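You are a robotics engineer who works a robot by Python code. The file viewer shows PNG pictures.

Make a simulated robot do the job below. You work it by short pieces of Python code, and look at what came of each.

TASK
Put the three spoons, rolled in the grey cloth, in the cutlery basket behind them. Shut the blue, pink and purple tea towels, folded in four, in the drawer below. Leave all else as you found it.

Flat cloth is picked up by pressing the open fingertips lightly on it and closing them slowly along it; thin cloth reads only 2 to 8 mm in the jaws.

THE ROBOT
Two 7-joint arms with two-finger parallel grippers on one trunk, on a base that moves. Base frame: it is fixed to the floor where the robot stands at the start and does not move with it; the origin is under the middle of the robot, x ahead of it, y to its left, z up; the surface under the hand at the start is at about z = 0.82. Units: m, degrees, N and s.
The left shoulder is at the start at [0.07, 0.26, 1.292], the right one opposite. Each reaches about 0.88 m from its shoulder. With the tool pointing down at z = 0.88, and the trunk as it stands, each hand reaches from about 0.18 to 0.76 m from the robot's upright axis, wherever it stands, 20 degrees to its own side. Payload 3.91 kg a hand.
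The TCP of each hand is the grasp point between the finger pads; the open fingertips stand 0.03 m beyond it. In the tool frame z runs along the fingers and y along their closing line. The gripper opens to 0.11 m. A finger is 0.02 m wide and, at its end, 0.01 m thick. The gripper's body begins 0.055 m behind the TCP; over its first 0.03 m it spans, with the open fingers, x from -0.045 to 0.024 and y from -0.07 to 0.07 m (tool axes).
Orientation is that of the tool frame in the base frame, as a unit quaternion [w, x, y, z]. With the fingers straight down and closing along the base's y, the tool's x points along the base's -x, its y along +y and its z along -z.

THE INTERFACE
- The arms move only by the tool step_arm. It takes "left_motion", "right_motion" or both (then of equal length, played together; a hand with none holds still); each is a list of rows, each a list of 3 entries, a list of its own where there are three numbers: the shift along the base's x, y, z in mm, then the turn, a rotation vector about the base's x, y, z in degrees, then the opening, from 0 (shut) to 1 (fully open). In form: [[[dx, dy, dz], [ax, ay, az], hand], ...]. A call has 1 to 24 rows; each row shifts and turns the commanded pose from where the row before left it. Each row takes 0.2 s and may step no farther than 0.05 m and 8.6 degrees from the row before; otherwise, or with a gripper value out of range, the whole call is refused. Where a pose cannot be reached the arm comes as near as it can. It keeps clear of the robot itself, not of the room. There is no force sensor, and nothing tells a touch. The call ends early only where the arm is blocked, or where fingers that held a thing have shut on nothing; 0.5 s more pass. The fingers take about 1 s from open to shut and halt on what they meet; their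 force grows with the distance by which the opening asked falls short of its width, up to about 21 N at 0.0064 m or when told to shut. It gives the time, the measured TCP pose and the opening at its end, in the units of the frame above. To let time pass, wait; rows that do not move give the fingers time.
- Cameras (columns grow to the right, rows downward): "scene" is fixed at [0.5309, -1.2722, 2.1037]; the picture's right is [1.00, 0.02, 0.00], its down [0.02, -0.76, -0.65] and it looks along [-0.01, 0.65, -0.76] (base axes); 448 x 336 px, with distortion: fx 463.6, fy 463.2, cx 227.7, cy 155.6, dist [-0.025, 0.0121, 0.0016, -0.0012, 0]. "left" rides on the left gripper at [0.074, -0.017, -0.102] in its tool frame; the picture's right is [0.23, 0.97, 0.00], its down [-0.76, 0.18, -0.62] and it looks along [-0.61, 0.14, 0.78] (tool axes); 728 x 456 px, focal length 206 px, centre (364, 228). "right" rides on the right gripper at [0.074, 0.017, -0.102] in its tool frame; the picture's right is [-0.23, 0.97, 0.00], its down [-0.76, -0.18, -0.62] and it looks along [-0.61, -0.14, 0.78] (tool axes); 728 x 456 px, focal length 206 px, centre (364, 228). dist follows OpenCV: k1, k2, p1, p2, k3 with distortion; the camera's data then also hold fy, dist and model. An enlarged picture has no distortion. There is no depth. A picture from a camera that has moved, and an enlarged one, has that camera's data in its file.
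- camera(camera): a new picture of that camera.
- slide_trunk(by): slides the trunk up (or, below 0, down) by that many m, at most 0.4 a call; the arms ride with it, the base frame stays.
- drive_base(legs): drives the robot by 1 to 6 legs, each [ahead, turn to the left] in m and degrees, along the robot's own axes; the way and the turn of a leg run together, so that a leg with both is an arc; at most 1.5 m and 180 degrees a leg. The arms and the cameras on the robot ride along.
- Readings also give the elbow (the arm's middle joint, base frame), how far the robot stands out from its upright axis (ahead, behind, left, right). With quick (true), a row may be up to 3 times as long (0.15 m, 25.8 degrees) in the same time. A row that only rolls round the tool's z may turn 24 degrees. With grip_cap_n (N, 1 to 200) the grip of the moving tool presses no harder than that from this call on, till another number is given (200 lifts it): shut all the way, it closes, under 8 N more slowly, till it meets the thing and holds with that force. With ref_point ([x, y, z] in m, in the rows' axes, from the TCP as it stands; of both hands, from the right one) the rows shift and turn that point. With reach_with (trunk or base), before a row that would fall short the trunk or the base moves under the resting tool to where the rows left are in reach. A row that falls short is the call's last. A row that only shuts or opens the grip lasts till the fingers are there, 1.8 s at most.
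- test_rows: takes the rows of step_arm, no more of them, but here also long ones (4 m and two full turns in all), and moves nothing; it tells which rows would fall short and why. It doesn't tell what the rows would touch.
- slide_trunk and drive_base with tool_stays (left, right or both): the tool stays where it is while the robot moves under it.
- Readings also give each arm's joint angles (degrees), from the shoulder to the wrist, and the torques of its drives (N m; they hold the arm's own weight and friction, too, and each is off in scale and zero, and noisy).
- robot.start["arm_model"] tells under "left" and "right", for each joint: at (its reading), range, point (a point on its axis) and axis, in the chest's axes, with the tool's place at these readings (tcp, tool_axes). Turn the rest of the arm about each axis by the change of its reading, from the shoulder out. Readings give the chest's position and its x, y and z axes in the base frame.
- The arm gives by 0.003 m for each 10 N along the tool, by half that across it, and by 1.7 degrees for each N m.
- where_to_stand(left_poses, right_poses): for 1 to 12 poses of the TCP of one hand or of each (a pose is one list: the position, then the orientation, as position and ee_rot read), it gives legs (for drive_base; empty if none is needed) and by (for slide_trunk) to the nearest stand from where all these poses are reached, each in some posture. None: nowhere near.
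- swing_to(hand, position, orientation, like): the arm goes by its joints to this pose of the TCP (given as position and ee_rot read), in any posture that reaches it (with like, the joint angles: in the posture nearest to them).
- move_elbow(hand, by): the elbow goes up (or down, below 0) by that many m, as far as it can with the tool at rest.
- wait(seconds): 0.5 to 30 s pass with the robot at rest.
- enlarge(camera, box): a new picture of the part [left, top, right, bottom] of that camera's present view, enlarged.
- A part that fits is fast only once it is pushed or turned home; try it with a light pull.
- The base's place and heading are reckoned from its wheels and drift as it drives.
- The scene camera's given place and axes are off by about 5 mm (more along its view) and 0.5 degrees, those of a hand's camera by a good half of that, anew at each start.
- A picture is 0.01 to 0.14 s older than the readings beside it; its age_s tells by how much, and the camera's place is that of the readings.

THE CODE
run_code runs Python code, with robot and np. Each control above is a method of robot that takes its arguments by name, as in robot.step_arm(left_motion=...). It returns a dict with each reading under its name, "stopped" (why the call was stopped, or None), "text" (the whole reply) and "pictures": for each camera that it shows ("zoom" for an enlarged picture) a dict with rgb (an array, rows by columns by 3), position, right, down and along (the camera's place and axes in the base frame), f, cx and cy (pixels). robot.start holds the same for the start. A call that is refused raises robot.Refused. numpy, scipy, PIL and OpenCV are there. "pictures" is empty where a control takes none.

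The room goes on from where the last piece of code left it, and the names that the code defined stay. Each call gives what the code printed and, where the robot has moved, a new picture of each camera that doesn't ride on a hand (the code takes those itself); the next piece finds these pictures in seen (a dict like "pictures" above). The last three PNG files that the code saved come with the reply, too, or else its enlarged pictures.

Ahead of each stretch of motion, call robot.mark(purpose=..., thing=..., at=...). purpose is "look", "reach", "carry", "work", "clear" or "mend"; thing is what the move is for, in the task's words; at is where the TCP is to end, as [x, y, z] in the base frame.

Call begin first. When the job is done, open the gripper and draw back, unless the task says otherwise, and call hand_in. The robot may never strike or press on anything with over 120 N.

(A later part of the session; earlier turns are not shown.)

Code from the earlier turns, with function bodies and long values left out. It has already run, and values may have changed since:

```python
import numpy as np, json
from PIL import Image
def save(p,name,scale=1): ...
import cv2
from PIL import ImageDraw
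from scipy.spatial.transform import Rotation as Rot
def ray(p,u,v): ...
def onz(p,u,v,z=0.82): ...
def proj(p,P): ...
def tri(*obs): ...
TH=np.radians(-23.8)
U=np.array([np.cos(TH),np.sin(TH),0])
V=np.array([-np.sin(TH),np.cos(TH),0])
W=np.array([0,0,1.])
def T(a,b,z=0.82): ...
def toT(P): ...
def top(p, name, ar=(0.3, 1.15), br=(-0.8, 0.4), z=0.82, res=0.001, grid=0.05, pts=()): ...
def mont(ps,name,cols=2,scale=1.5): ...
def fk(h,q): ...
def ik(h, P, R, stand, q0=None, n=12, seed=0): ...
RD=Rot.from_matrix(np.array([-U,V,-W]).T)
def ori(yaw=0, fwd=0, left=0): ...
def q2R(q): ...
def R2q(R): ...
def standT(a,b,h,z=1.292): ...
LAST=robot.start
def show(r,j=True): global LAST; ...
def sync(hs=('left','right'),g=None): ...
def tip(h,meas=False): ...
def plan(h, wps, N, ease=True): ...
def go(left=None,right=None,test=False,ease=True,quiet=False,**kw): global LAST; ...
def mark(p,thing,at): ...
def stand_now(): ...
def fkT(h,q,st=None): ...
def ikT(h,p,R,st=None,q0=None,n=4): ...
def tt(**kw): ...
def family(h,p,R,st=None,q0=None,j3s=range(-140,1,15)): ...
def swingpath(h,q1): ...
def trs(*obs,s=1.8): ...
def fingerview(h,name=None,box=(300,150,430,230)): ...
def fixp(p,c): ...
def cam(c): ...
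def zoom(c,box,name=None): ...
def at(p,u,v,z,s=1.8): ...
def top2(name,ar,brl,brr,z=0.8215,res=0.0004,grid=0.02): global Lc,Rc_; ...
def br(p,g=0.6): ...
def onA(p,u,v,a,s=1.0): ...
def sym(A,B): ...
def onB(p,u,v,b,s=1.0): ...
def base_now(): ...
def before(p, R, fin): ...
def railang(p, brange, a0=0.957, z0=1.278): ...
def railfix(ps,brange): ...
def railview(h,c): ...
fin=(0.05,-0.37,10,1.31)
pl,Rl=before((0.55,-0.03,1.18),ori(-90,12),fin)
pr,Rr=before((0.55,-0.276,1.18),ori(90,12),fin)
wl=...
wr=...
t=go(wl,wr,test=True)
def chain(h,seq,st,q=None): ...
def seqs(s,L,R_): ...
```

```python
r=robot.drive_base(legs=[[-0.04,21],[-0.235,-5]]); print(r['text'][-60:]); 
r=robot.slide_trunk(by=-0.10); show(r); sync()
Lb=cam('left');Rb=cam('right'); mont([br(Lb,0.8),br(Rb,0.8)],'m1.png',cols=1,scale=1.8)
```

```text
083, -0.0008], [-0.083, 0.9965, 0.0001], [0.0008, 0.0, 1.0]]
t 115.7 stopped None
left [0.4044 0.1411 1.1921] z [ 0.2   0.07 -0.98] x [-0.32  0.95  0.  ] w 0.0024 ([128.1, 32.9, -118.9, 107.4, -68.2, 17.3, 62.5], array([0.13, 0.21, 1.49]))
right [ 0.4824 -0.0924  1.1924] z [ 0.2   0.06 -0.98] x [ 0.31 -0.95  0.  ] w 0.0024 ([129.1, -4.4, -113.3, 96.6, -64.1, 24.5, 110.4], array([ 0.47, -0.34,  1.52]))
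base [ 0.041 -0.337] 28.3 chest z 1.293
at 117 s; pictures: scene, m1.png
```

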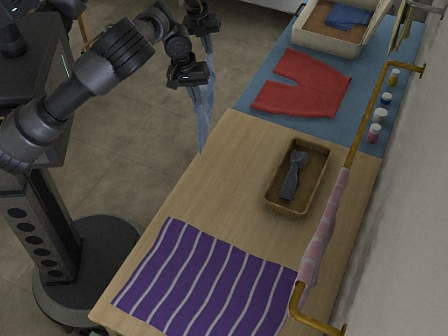

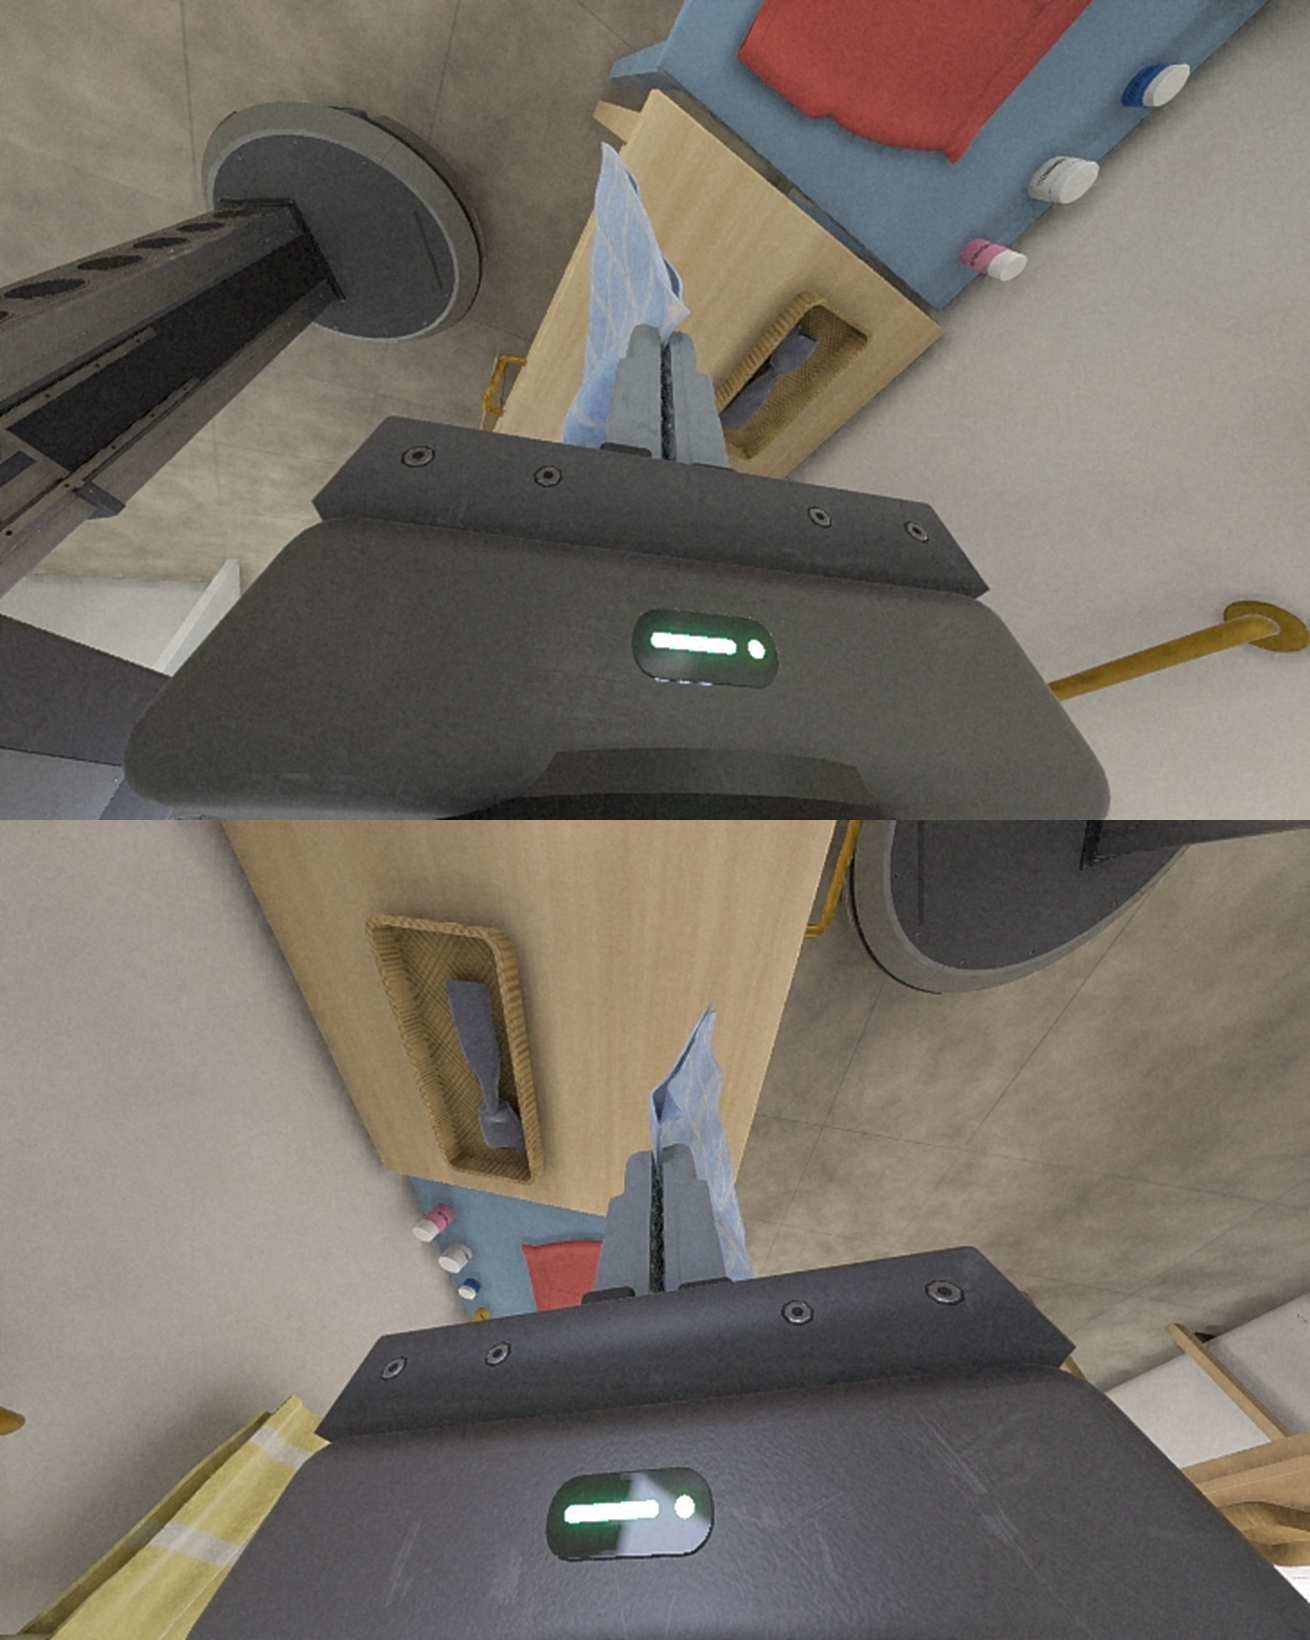

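```python
O=np.zeros(3)
def T(a,b,z=0.82): return O+a*U+b*V+z*W
def toT(P,vec=False):
    P=np.asarray(P)-(0 if vec else O); return np.array([P@U,P@V,P[2]])
def show(r,j=True):
    global LAST; LAST=r
    print('t',r['time'],'stopped',r['stopped'])
    for h in('left','right'):
        M=q2R(r[h+'_ee_rot']).as_matrix()
        print(h,'z',np.round(toT(M[:,2],1),2),'x',np.round(toT(M[:,0],1),2),'w',r[h+'_grip_width'],r[h+'_joint angles'],np.round(toT(r[h+'_elbow']),2))
    print('base',np.round(base_now(),3))
def top(p,name,ar=(0.3,1.15),br=(-0.8,0.4),z=0.82,res=0.001,grid=0.05,pts=(),g=0.8):
    H=int((ar[1]-ar[0])/res);Wd=int((br[1]-br[0])/res)
    a=ar[1]-(np.arange(H)+.5)*res; b=br[1]-(np.arange(Wd)+.5)*res
    A,B=np.meshgrid(a,b,indexing='ij'); P=O+A[...,None]*U+B[...,None]*V+z*W
    uv=proj(p,P).astype(np.float32); im=cv2.remap(p['rgb'],uv[...,0],uv[...,1],cv2.INTER_CUBIC); im=(255*(im/255.)**g).astype(np.uint8)
    I=Image.fromarray(im);d=ImageDraw.Draw(I,'RGBA')
    for x in np.arange(np.ceil(ar[0]/grid)*grid,ar[1],grid):
        y=(ar[1]-x)/res; d.line([(0,y),(Wd,y)],fill=(255,255,255,45)); d.text((2,y),'%.2f'%x,fill=(255,255,0,255))
    for x in np.arange(np.ceil(br[0]/grid)*grid,br[1],grid):
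        y=(br[1]-x)/res; d.line([(y,0),(y,H)],fill=(255,255,255,45)); d.text((y+1,2),'%.2f'%x,fill=(255,255,0,255))
    for q in pts:
        x=(br[1]-q[1])/res;y=(ar[1]-q[0])/res; d.ellipse([x-3,y-3,x+3,y+3],outline=(255,0,0,255))
    if name: I.save(name)
    return np.array(I)
def onA(p,u,v,a,s=1.0):
    o,d=ray(p,(u+.5)/s-.5,(v+.5)/s-.5); t=(a-(o-O)@U)/(d@U); return np.round(toT(o+t*d),4)
def onB(p,u,v,b,s=1.0):
    o,d=ray(p,(u+.5)/s-.5,(v+.5)/s-.5); t=(b-(o-O)@V)/(d@V); return np.round(toT(o+t*d),4)
def register(obs):
    # obs: (measured table point, axis 0/1, true value)
    global O,U,V,TH,RD
    A=[];y=[]
    for p,ax,val in obs:
        A.append([1,0,-p[1]] if ax==0 else [0,1,p[0]]); y.append(p[ax]-val)
    x=np.linalg.lstsq(np.array(A),np.array(y),rcond=None)[0]; print('shift',np.round(x[:2],4),'turn',round(np.degrees(x[2]),2),'res',np.round(np.array(A)@x-y,4))
    O=O+x[0]*U+x[1]*V; TH+=x[2]; U=np.array([np.cos(TH),np.sin(TH),0]);V=np.array([-np.sin(TH),np.cos(TH),0]); RD=Rot.from_matrix(np.array([-U,V,-W]).T)
pts=[at(Lb,654,88,.82),at(Lb,943,332,.82),at(Lb,493,429,.82),at(Rb,835,0,.82),at(Rb,739,360,.82),at(Rb,386,346,.82),at(Rb,222,0,.82),at(Rb,606,396,.82)]
print(np.array(pts))
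register([(pts[0],0,0.433),(pts[0],1,0.245),(pts[1],1,0.245),(pts[1],0,1.042),(pts[2],0,0.433),(pts[3],0,0.431),(pts[4],0,0.431),(pts[5],1,0.243),(pts[5],0,1.040),(pts[6],0,1.040),(pts[7],1,0.243)])
print(base_now(),tip('left'),tip('right'))
print('basket near right corner',at(Rb,500,112,0.861),'handle',trs((Lb,500,360),(Rb,820,112)))
```

```text
[[ 0.4257  0.2479  0.82  ]
 [ 1.0365  0.2456  0.82  ]
 [ 0.4181 -0.2382  0.82  ]
 [ 0.4254 -0.2298  0.82  ]
 [ 0.4211  0.1231  0.82  ]
 [ 1.0358  0.2296  0.82  ]
 [ 1.0367 -0.1925  0.82  ]
 [ 0.6227  0.2427  0.82  ]]
shift [-0.0075  0.0047] turn -0.54 res [ 0.0021 -0.0021 -0.0055  0.0003  0.0052 -0.004   0.0036  0.0085 -0.0011
 -0.006  -0.0008]
[ 0.05491914 -0.34289388 28.83527544  1.293     ] [0.41651143 0.14222153 1.16276823] [ 0.4968187  -0.09060457  1.16307762]
basket near right corner [ 0.7248 -0.1306  0.861 ] handle (array([ 0.4081, -0.1592,  0.7443]), [0.0023, 0.0023])
at 117 s; pictures: none, as the robot has not moved
```

```python
def pair(seq,bc,half):
    wl=[(t,(a,bc+half,z),ori(-90,tl),g) for t,a,z,tl,g in seq]; wr=[(t,(a,bc-half,z),ori(90,tl),g) for t,a,z,tl,g in seq]; return wl,wr
wl,wr=pair([(12,0.69,1.085,26,None),(15,0.693,1.045,26,None),(18,0.672,1.012,26,None),(28,0.52,0.875,26,None),(32,0.478,0.838,28,None),(34,0.470,0.829,28,None)],-0.125,0.1235)
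t=go(wl,wr,test=True)
if 'every row' in t['text']:
    r=go(*pair([(12,0.69,1.085,26,None),(15,0.693,1.055,26,None)],-0.125,0.1235),quiet=True)
    mont([br(zoom('left',[240,60,500,260]),0.8),br(zoom('right',[240,60,500,260]),0.8),br(zoom('scene',[170,70,340,220]),0.8)],'m1.png',scale=1.3)
```

```text
left rows 34 max step 33.9 mm 2.0 deg
right rows 34 max step 27.5 mm 1.9 deg
every row is in reach
EXTRA ["left joints allow a turn about the tool's z of: [230.0, -270.0]", "right joints allow a turn about the tool's z of: [60.0, -290.0]"]
left tip [ 6.9310e-01 -7.0000e-04  1.0536e+00] err mm [ 0.1  0.8 -1.4] ang 0.2 w 0.0024 tq [25.51, 0.3, 5.37, -4.8, 0.81, -0.5, -0.2]
right tip [ 0.694  -0.2474  1.0537] err mm [ 1.   1.1 -1.3] ang 0.2 w 0.0024 tq [21.86, 0.01, 6.45, -2.46, -0.45, -0.41, -0.15]
at 120 s; pictures: scene, m1.png
```

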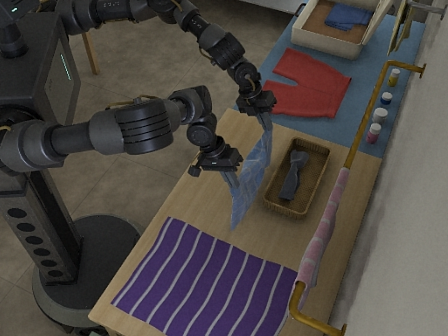

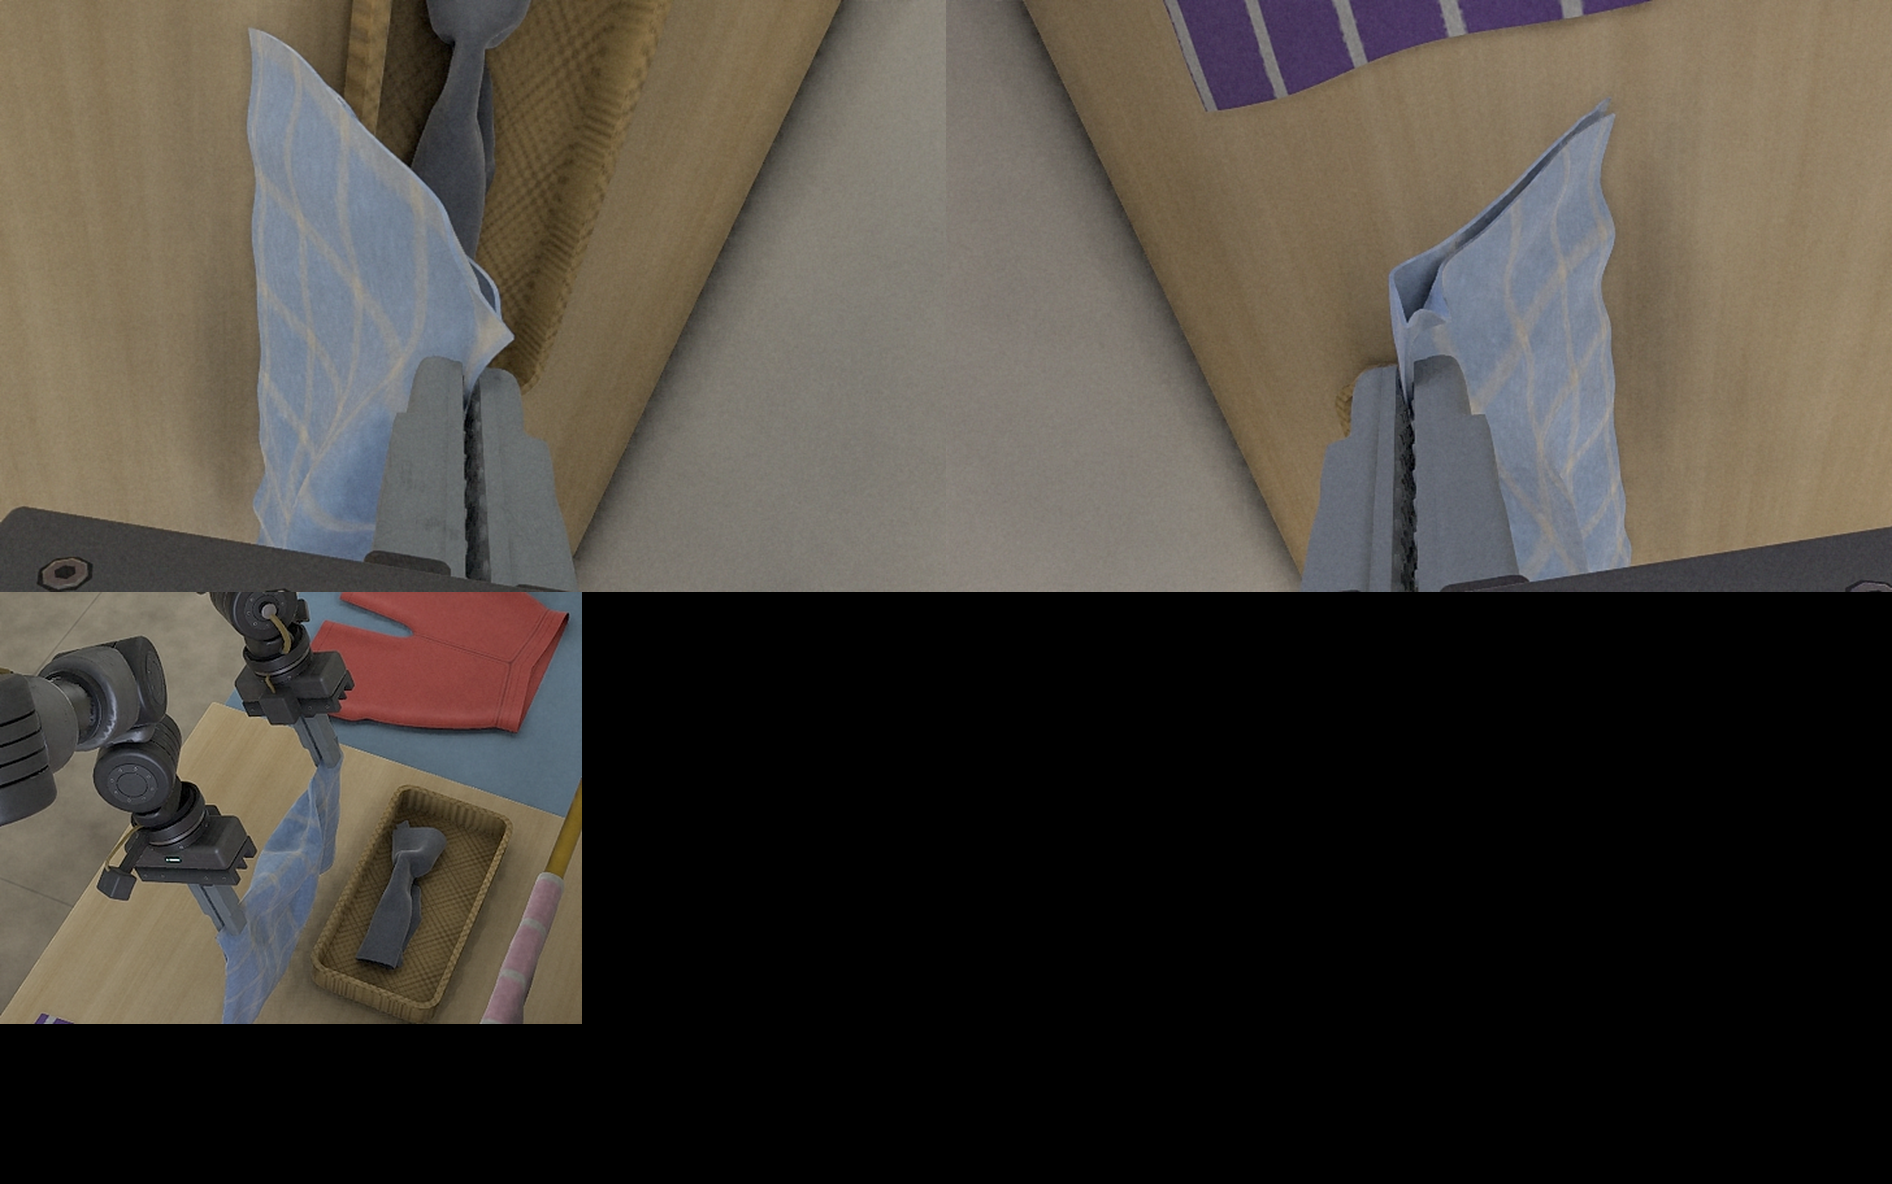

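```python
r=go(*pair([(3,0.672,1.028,26,None),(14,0.52,0.882,26,None),(18,0.478,0.84,28,None),(20,0.469,0.829,28,None)],-0.125,0.1235),quiet=True)
mont([br(zoom('left',[280,60,620,280]),0.8),br(zoom('right',[110,60,450,280]),0.8),br(zoom('scene',[160,120,300,250]),0.8)],'m1.png',scale=1.3)
```

```text
EXTRA ["left joints allow a turn about the tool's z of: [220.0, -170.0]", "right joints allow a turn about the tool's z of: [10.0, -330.0]"]
left tip [ 0.4695 -0.0012  0.8283] err mm [ 0.5  0.3 -0.7] ang 0.3 w 0.0027 tq [19.6, -2.77, 5.93, 0.45, 0.47, -0.5, -0.2]
right tip [ 0.4701 -0.2477  0.8287] err mm [ 1.1  0.8 -0.3] ang 0.4 w 0.0024 tq [15.29, -1.15, 4.41, 1.82, -0.59, 0.05, -0.11]
at 125 s; pictures: scene, m1.png
```

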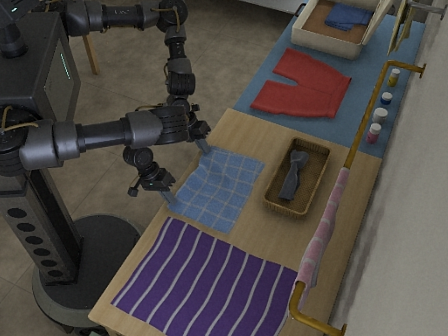

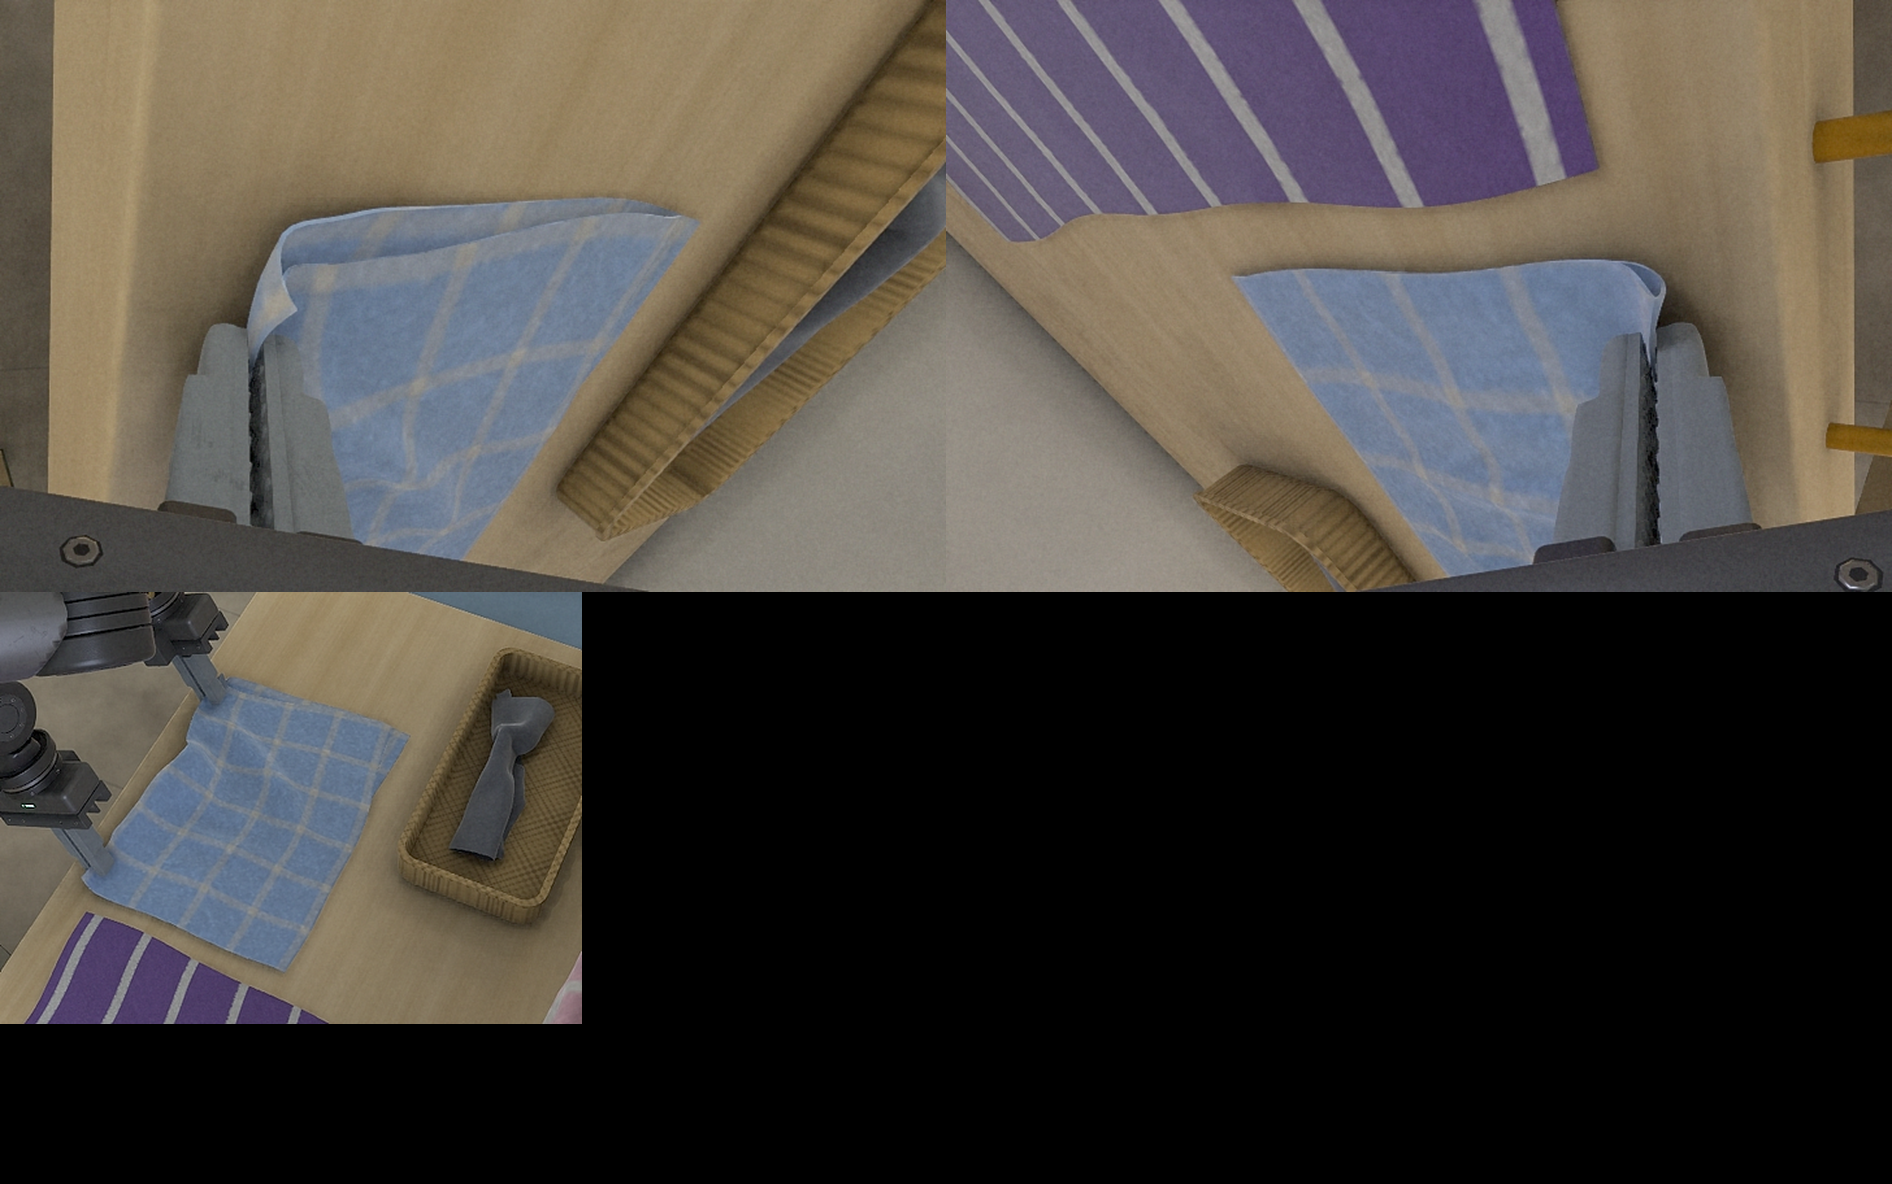

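```python
r=go([(3,(0.467,0.010,0.829),None,None)],[(3,(0.468,-0.2495,0.829),None,None)],quiet=True)
mark('clear','blue tea towel',(0.42,0.0,0.87))
r=go([(2,(0.463,0.010,0.832),ori(-90,24),0.02),(6,(0.435,0.010,0.84),ori(-90,22),0.024),(9,(0.41,-0.005,0.865),ori(-90,22),0.03)],
     [(2,(0.464,-0.2495,0.832),ori(90,24),0.02),(6,(0.436,-0.2495,0.84),ori(90,20),0.024),(9,(0.44,-0.27,0.885),ori(90,14),0.03)],quiet=True)
Sc=zoom('scene',[160,130,290,250]); Lc=cam('left');Rc_=cam('right')
mont([top(Sc,None,ar=(0.38,0.76),br=(-0.33,0.1),z=0.823,res=0.0006,grid=0.02),br(Rc_,0.8),br(Lc,0.8)],'m1.png',scale=1.2)
```

```text
EXTRA ["left joints allow a turn about the tool's z of: [220.0, -150.0]", "right joints allow a turn about the tool's z of: [10.0, -330.0]"]
left tip [0.4675 0.0099 0.8284] err mm [ 0.5 -0.1 -0.6] ang 0.4 w 0.0027 tq [20.83, -2.11, 5.68, -0.49, 0.49, -0.59, -0.16]
right tip [ 0.469  -0.2494  0.8286] err mm [ 1.   0.1 -0.4] ang 0.4 w 0.0024 tq [15.7, -1.09, 4.29, 1.82, -0.59, 0.28, -0.12]
EXTRA ["left joints allow a turn about the tool's z of: [230.0, -120.0]", "right joints allow a turn about the tool's z of: [10.0, -330.0]"]
left tip [ 0.4106 -0.0054  0.8639] err mm [ 0.6 -0.4 -1.1] ang 0.3 w 0.0303 tq [19.23, -2.54, 6.32, -0.53, 0.37, -0.56, -0.19]
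right tip [ 0.4412 -0.2701  0.8841] err mm [ 1.2 -0.1 -0.9] ang 0.4 w 0.0297 tq [17.31, 0.61, 5.28, 1.78, -0.48, -0.11, -0.18]
at 129 s; pictures: scene, m1.png
```

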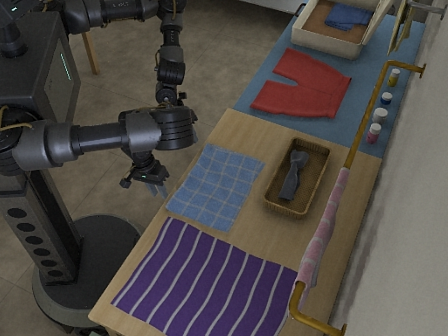

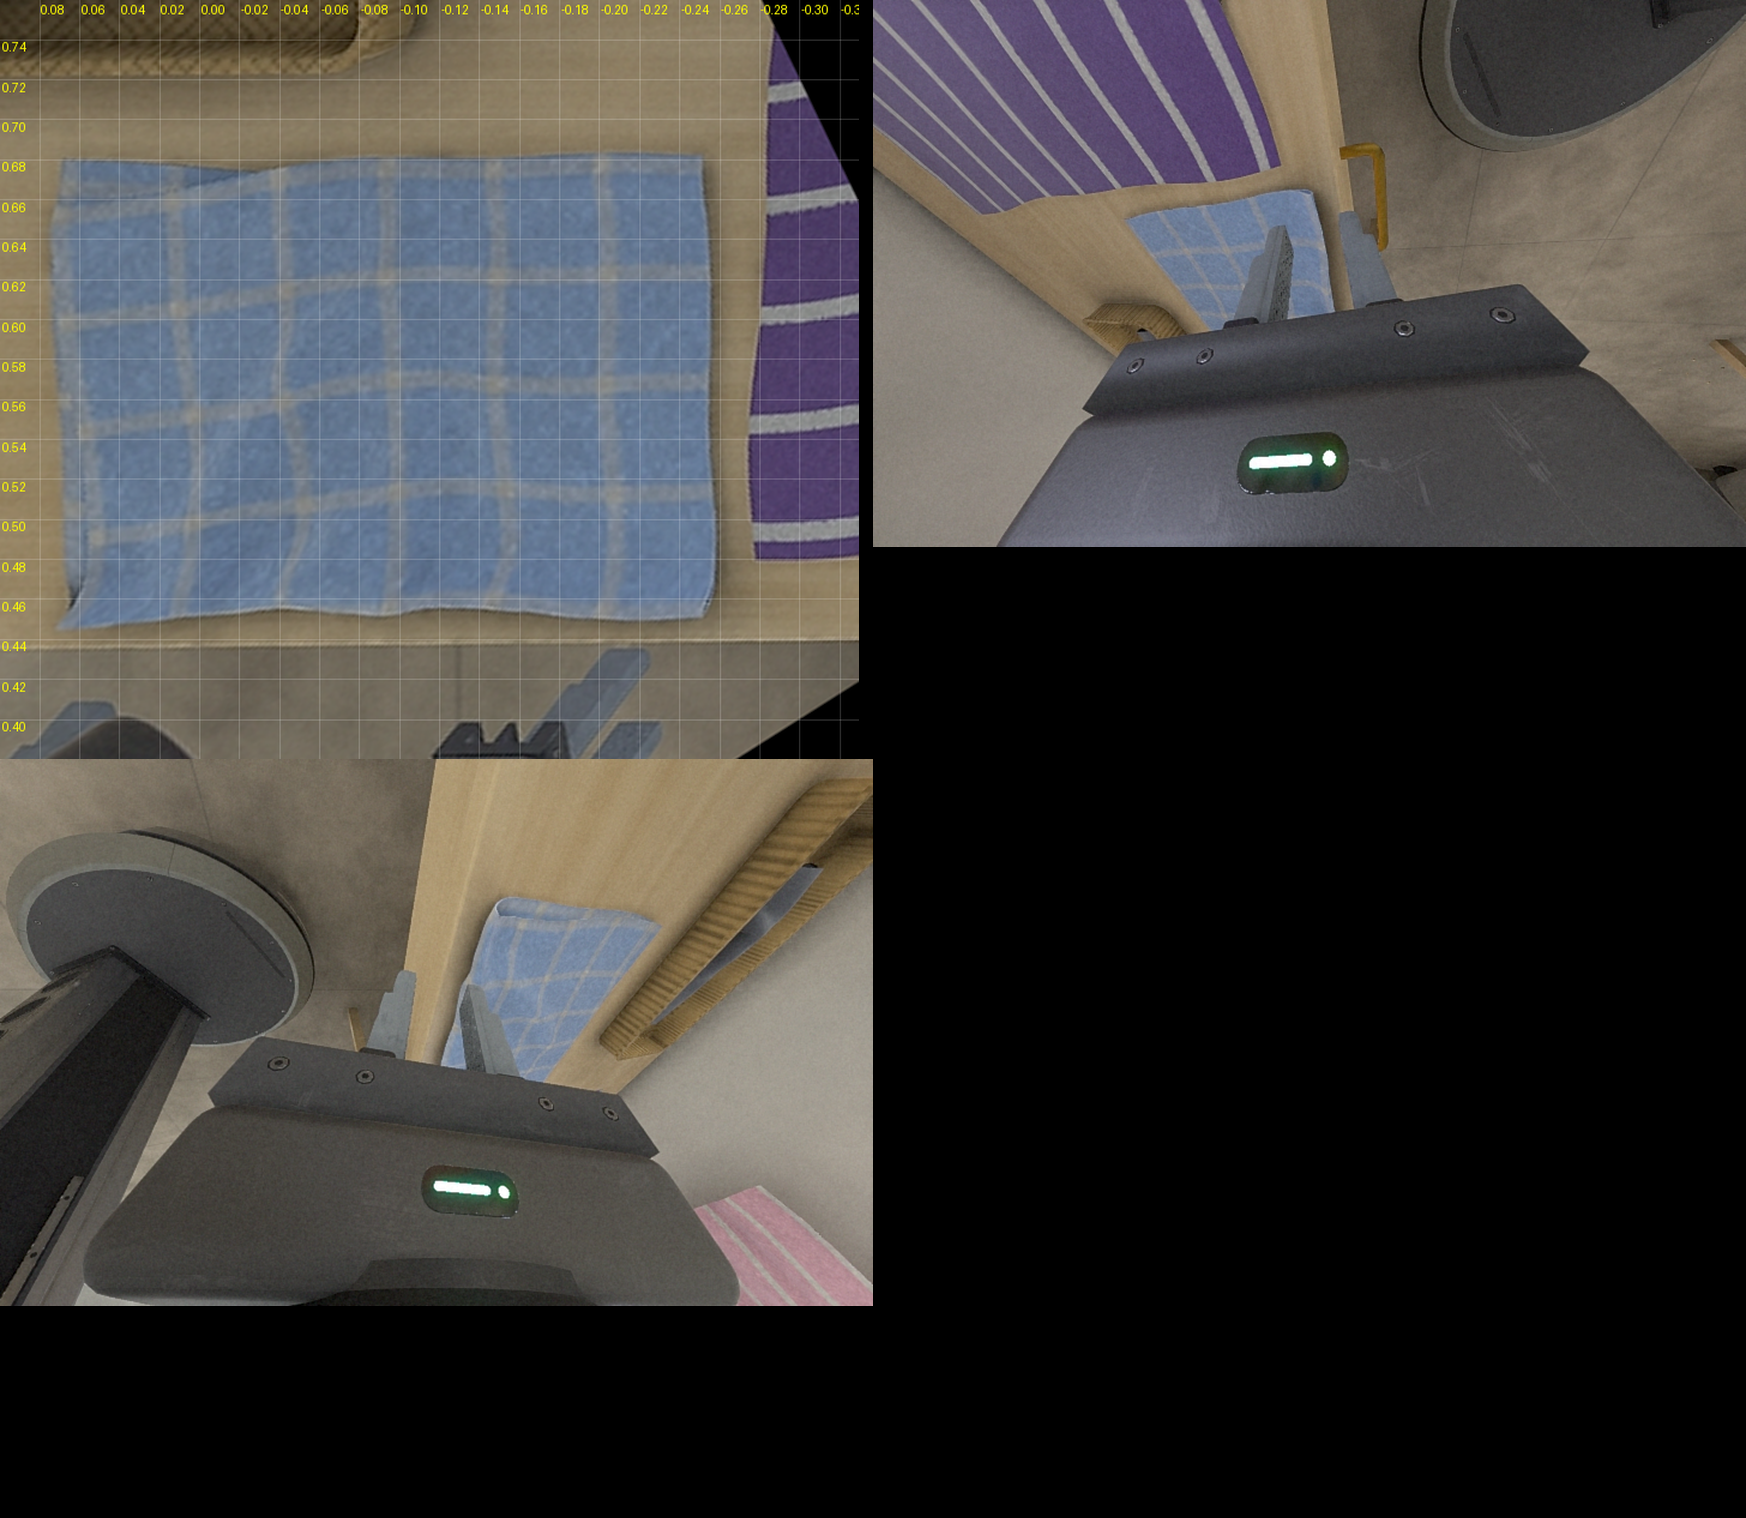

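```python
mont([top(Lc,None,ar=(0.40,0.72),br=(-0.15,0.1),z=0.823,res=0.0005,grid=0.02),top(Rc_,None,ar=(0.40,0.72),br=(-0.35,-0.1),z=0.823,res=0.0005,grid=0.02)],'m1.png',scale=1)
Rh=Rc_
wl=[(5,(0.365,-0.10,0.83),ori(-90,32),0.04),(10,(0.365,-0.195,0.788),ori(-90,38),0.04)]
wr=[(6,(0.56,-0.24,0.90),ori(132,5),None),(12,(0.655,-0.13,0.875),ori(180,0),0.04)]
t=go(wl,wr,test=True)
```

```text
left rows 12 max step 26.1 mm 2.0 deg
right rows 12 max step 30.7 mm 8.0 deg
every row is in reach
at 129 s; pictures: scene, m1.png
```

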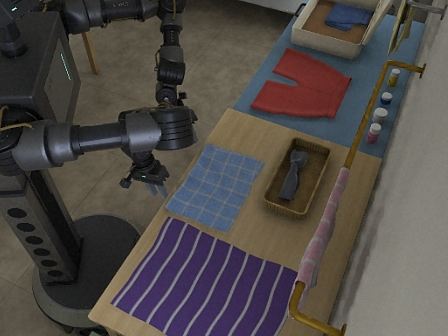

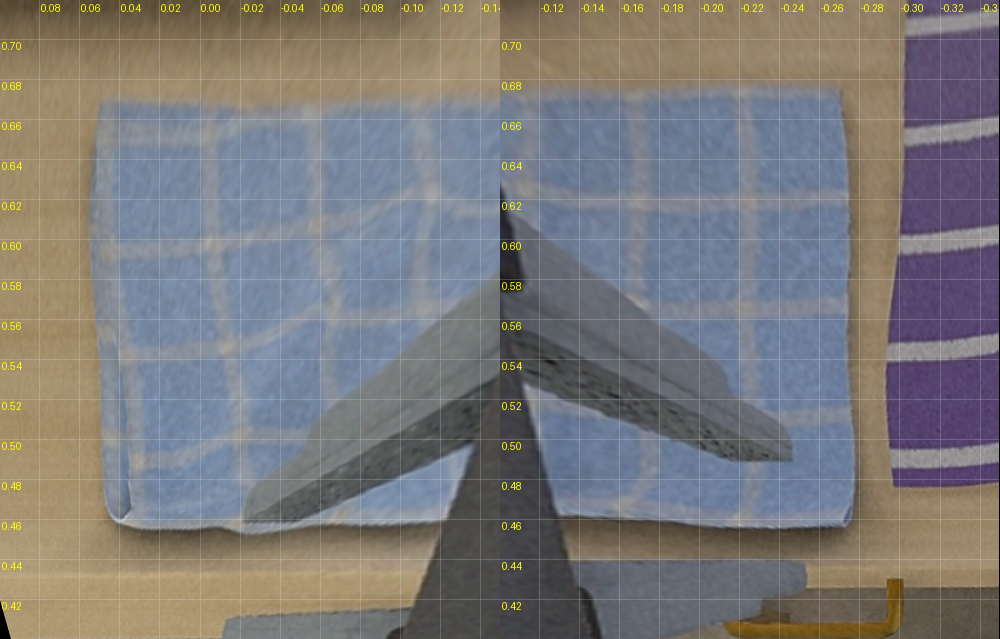

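```python
wr=[(6,(0.56,-0.23,0.90),ori(132,5),None),(12,(0.652,-0.113,0.875),ori(180,0),0.04)]
mark('reach','drawer',(0.408,-0.195,0.735))
r=go(wl,wr)
Ld=cam('left'); save({'rgb':br(Ld,0.8)},'l.png',1.8)
```

```text
EXTRA ["left joints allow a turn about the tool's z of: [290.0, -300.0]", "right joints allow a turn about the tool's z of: [200.0, -180.0]"]
t 132.8 stopped None
left z [ 0.62 -0.   -0.79] x [ 0.  1. -0.] w 0.0411 [62.5, -6.3, -125.9, 111.9, -72.9, -75.1, 93.7] [0.3  0.02 1.1 ]
right z [ 0.  0. -1.] x [1. 0. 0.] w 0.0396 [88.9, -3.5, -127.5, 50.6, -58.6, 21.8, -0.4] [ 0.55 -0.31  1.27]
base [ 0.056 -0.342 28.835  1.293]
left tip [ 0.3654 -0.1948  0.787 ] err mm [ 0.4  0.2 -1. ] ang 0.1 w 0.0411 tq [14.35, -4.69, 5.51, 1.99, -0.22, -0.76, -0.22]
right tip [ 0.6525 -0.1132  0.8741] err mm [ 0.5 -0.2 -0.9] ang 0.2 w 0.0396 tq [24.59, -1.1, 4.76, -2.91, -0.07, 0.07, -0.13]
at 133 s; pictures: scene, l.png
```

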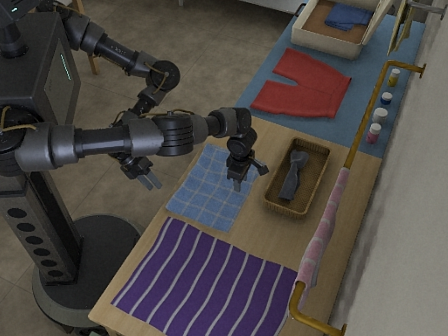

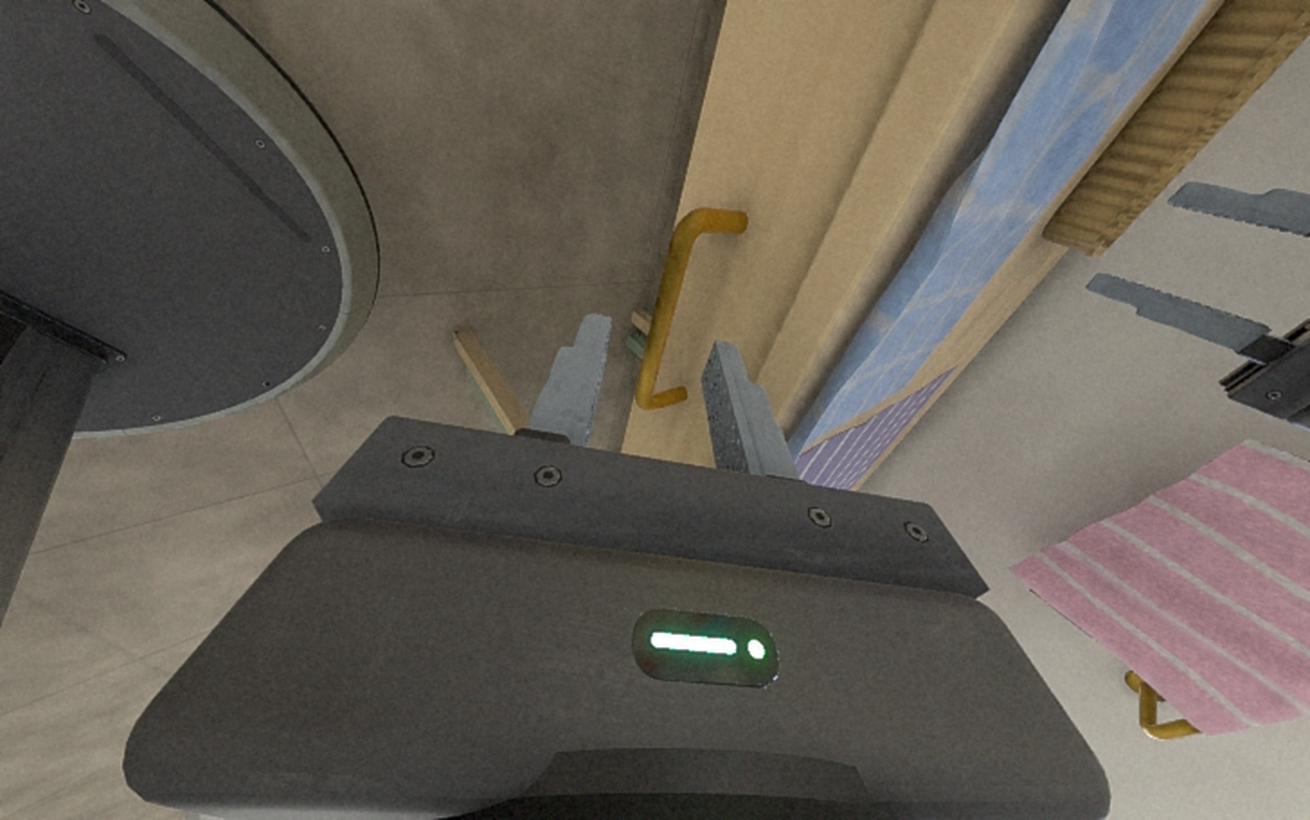

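```python
k=1.8/1.2
print('bar right corner',trs((Ld,644,402),(Rh,(1378-873)*k,151*k)))
print('bar left corner',trs((Ld,690,223),(Rh,(1383-873)*k,243*k),(Rb,817,109)))
print('post right',trs((Ld,683,394),(Rh,(1343-873)*k,153*k)))
for a in (0.445,0.45): print(a,'post left',onA(Ld,742,222,a,1.8),'post right',onA(Ld,683,394,a,1.8),'lower edge',onA(Ld,697,120,a,1.8),onA(Ld,623,450,a,1.8))
print('table lower edge',onA(Ld,870,160,0.433,1.8))
for z in (0.735,0.74,0.745): print(z,at(Ld,672,280,z),at(Ld,652,360,z))
```

```text
bar right corner (array([ 0.4111, -0.2717,  0.7395]), [0.002, 0.002])
bar left corner (array([ 0.4124, -0.1602,  0.7359]), [0.0029, 0.0034, 0.001])
post right (array([ 0.4461, -0.2747,  0.7402]), [0.0033, 0.0033])
0.445 post left [ 0.445  -0.1542  0.744 ] post right [ 0.445  -0.2696  0.744 ] lower edge [ 0.445  -0.1183  0.6918] [ 0.445  -0.3712  0.6974]
0.45 post left [ 0.45   -0.1551  0.7401] post right [ 0.45   -0.2738  0.7401] lower edge [ 0.45   -0.1182  0.6864] [ 0.45   -0.3783  0.6921]
table lower edge [ 0.433  -0.1163  0.8003]
0.735 [ 0.4143 -0.1884  0.735 ] [ 0.4148 -0.2405  0.735 ]
0.74 [ 0.4093 -0.1861  0.74  ] [ 0.4098 -0.2364  0.74  ]
0.745 [ 0.4043 -0.1838  0.745 ] [ 0.4049 -0.2323  0.745 ]
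at 133 s; pictures: none, as the robot has not moved
```

```python
def hp(a,tl,b=-0.20,z=0.739,d=0.012): return (a+d*np.sin(np.radians(tl)),b,z-d*np.cos(np.radians(tl)))
r=go([(6,hp(0.411,38),None,0.028)],None,quiet=True)
A=br(zoom('left',[280,80,480,260]),0.8)
r=go([(3,None,None,0.0)],None,quiet=True)
mont([A,br(zoom('left',[280,80,480,260]),0.8)],'m1.png',scale=1)
t=go([(10,hp(0.27,20),ori(-90,20),None),(20,hp(0.12,5),ori(-90,5),None)],None,test=True)
```

```text
EXTRA ["left joints allow a turn about the tool's z of: [240.0, -280.0]"]
left tip [ 0.4189 -0.1996  0.7281] err mm [ 0.5  0.4 -1.5] ang 0.3 w 0.0273 tq [15.83, -5.98, 5.54, 0.9, 0.42, -0.73, -0.27]
EXTRA ["left joints allow a turn about the tool's z of: [240.0, -280.0]"]
left tip [ 0.419  -0.1998  0.7289] err mm [ 0.6  0.2 -0.6] ang 0.4 w 0.0117 tq [16.28, -5.37, 4.97, 0.59, -0.1, -0.79, -0.58]
left rows 20 max step 18.1 mm 1.8 deg
every row is in reach
at 137 s; pictures: scene, m1.png
```

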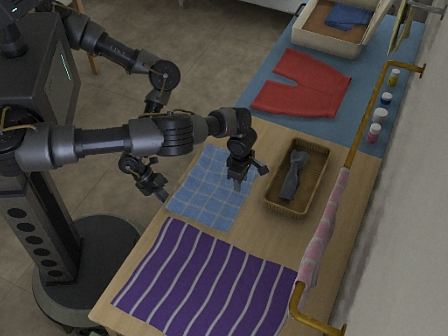

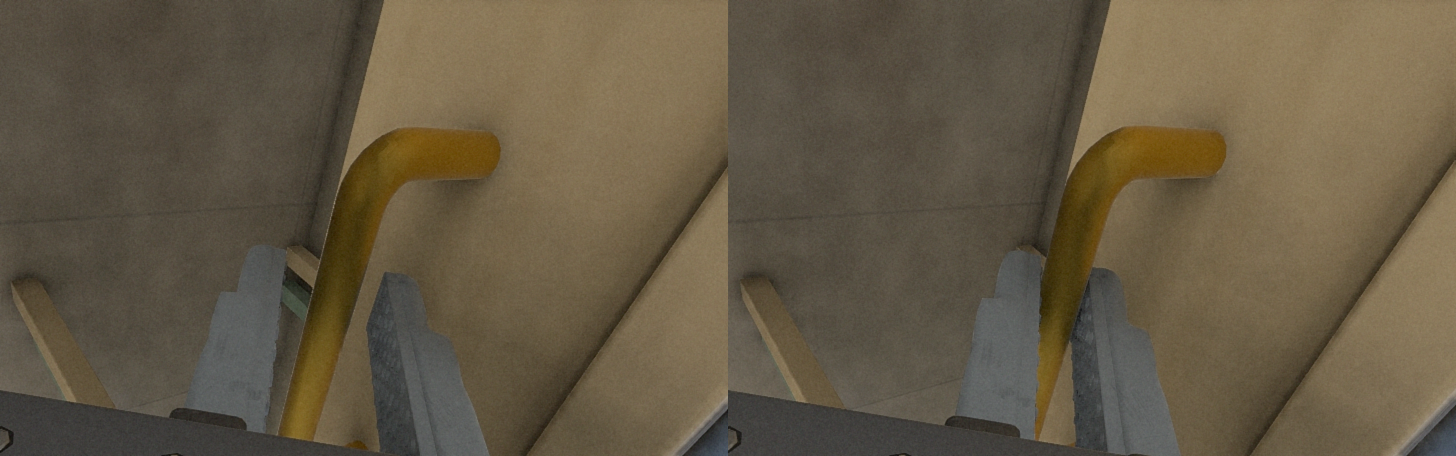

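```python
mark('work','drawer',hp(0.13,10))
r=go([(2,hp(0.402,38),ori(-90,38),None),(12,hp(0.25,22),ori(-90,22),None)],None)
Ld=cam('left'); Rd=cam('right'); mont([br(Ld,0.8),br(Rd,0.8),br(zoom('scene',[90,110,260,300]),0.8)],'m1.png',scale=1.3)
```

```text
EXTRA ["left joints allow a turn about the tool's z of: [230.0, -260.0]"]
t 139.6 stopped None
left z [ 0.37 -0.01 -0.93] x [-0.01  1.   -0.01] w 0.0117 [28.0, 13.2, -90.8, 112.6, -79.2, -81.6, 54.8] [0.12 0.05 0.96]
right z [-0.  0. -1.] x [ 1.  0. -0.] w 0.0396 [88.9, -3.5, -127.6, 50.4, -58.6, 21.9, -0.4] [ 0.55 -0.31  1.27]
base [ 0.056 -0.343 28.835  1.292]
left tip [ 0.254  -0.2005  0.7283] err mm [-0.5 -0.5  0.4] ang 0.6 w 0.0117 tq [9.75, -3.39, 3.07, 3.61, -0.22, -1.0, -0.63]
at 140 s; pictures: scene, m1.png
```

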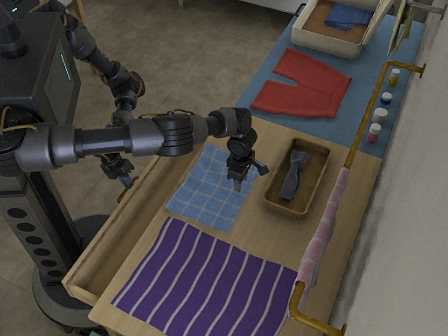

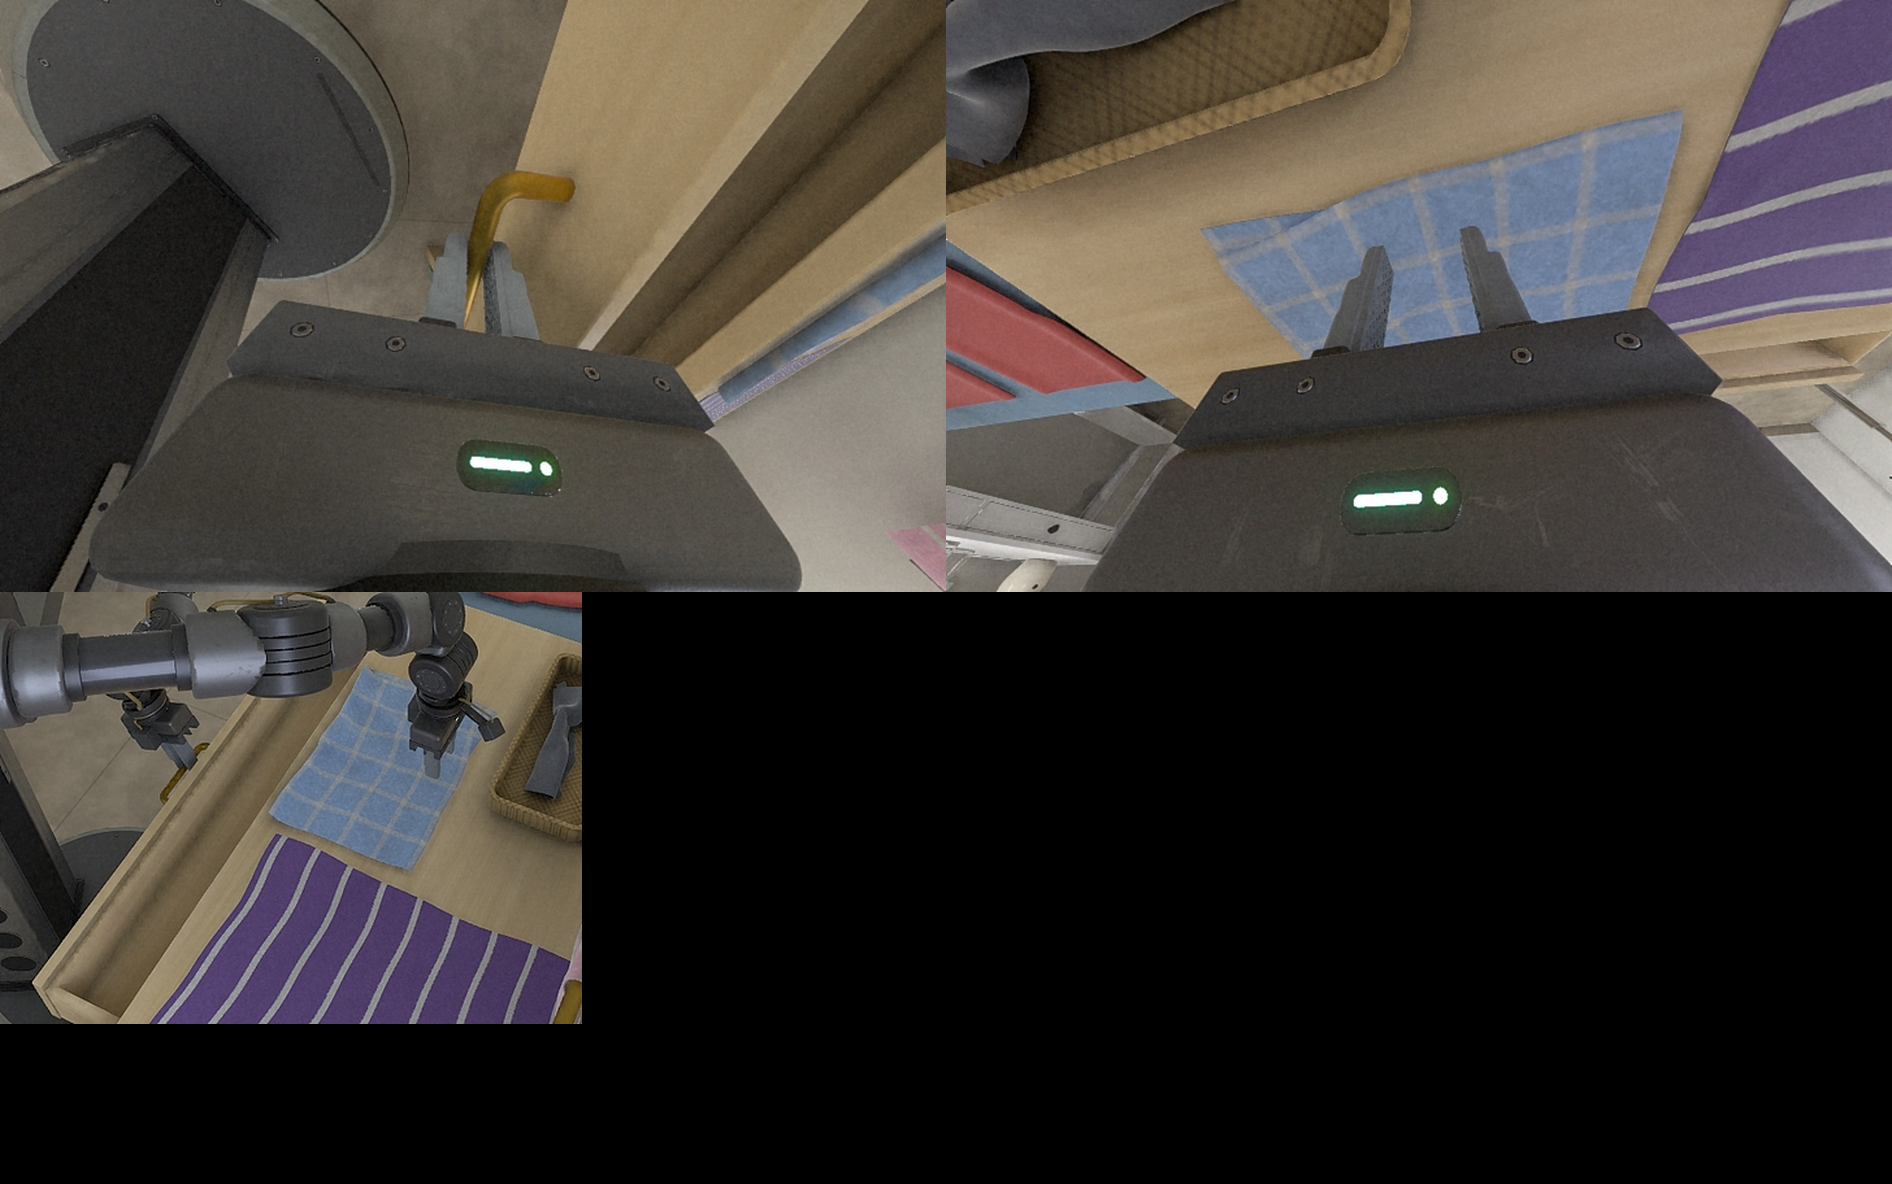

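```python
w=[(11,hp(0.123,6),ori(-90,6),None)]
t=go(w,None,test=True)
if 'every row' in t['text']:
    r=go(w,None)
    Ld=cam('left'); Sd=zoom('scene',[30,110,260,336]); mont([br(Ld,0.8),br(Sd,0.8)],'m1.png',scale=1.3)
```

```text
left rows 11 max step 14.6 mm 1.5 deg
every row is in reach
EXTRA ["left joints allow a turn about the tool's z of: [160.0, -200.0]"]
t 142.2 stopped None
left z [ 0.11 -0.   -0.99] x [-0.01  1.   -0.  ] w 0.012 [-18.6, 16.9, -45.0, 123.0, -59.7, -94.1, -11.7] [-0.14 -0.05  0.94]
right z [-0.  0. -1.] x [ 1.  0. -0.] w 0.0396 [88.8, -3.5, -127.6, 50.4, -58.5, 21.9, -0.5] [ 0.55 -0.31  1.27]
base [ 0.056 -0.343 28.835  1.293]
left tip [ 0.1252 -0.2005  0.7277] err mm [ 0.9 -0.5  0.6] ang 0.7 w 0.012 tq [-1.52, -0.18, -0.02, 3.78, -0.26, -1.25, -0.62]
at 142 s; pictures: scene, m1.png
```

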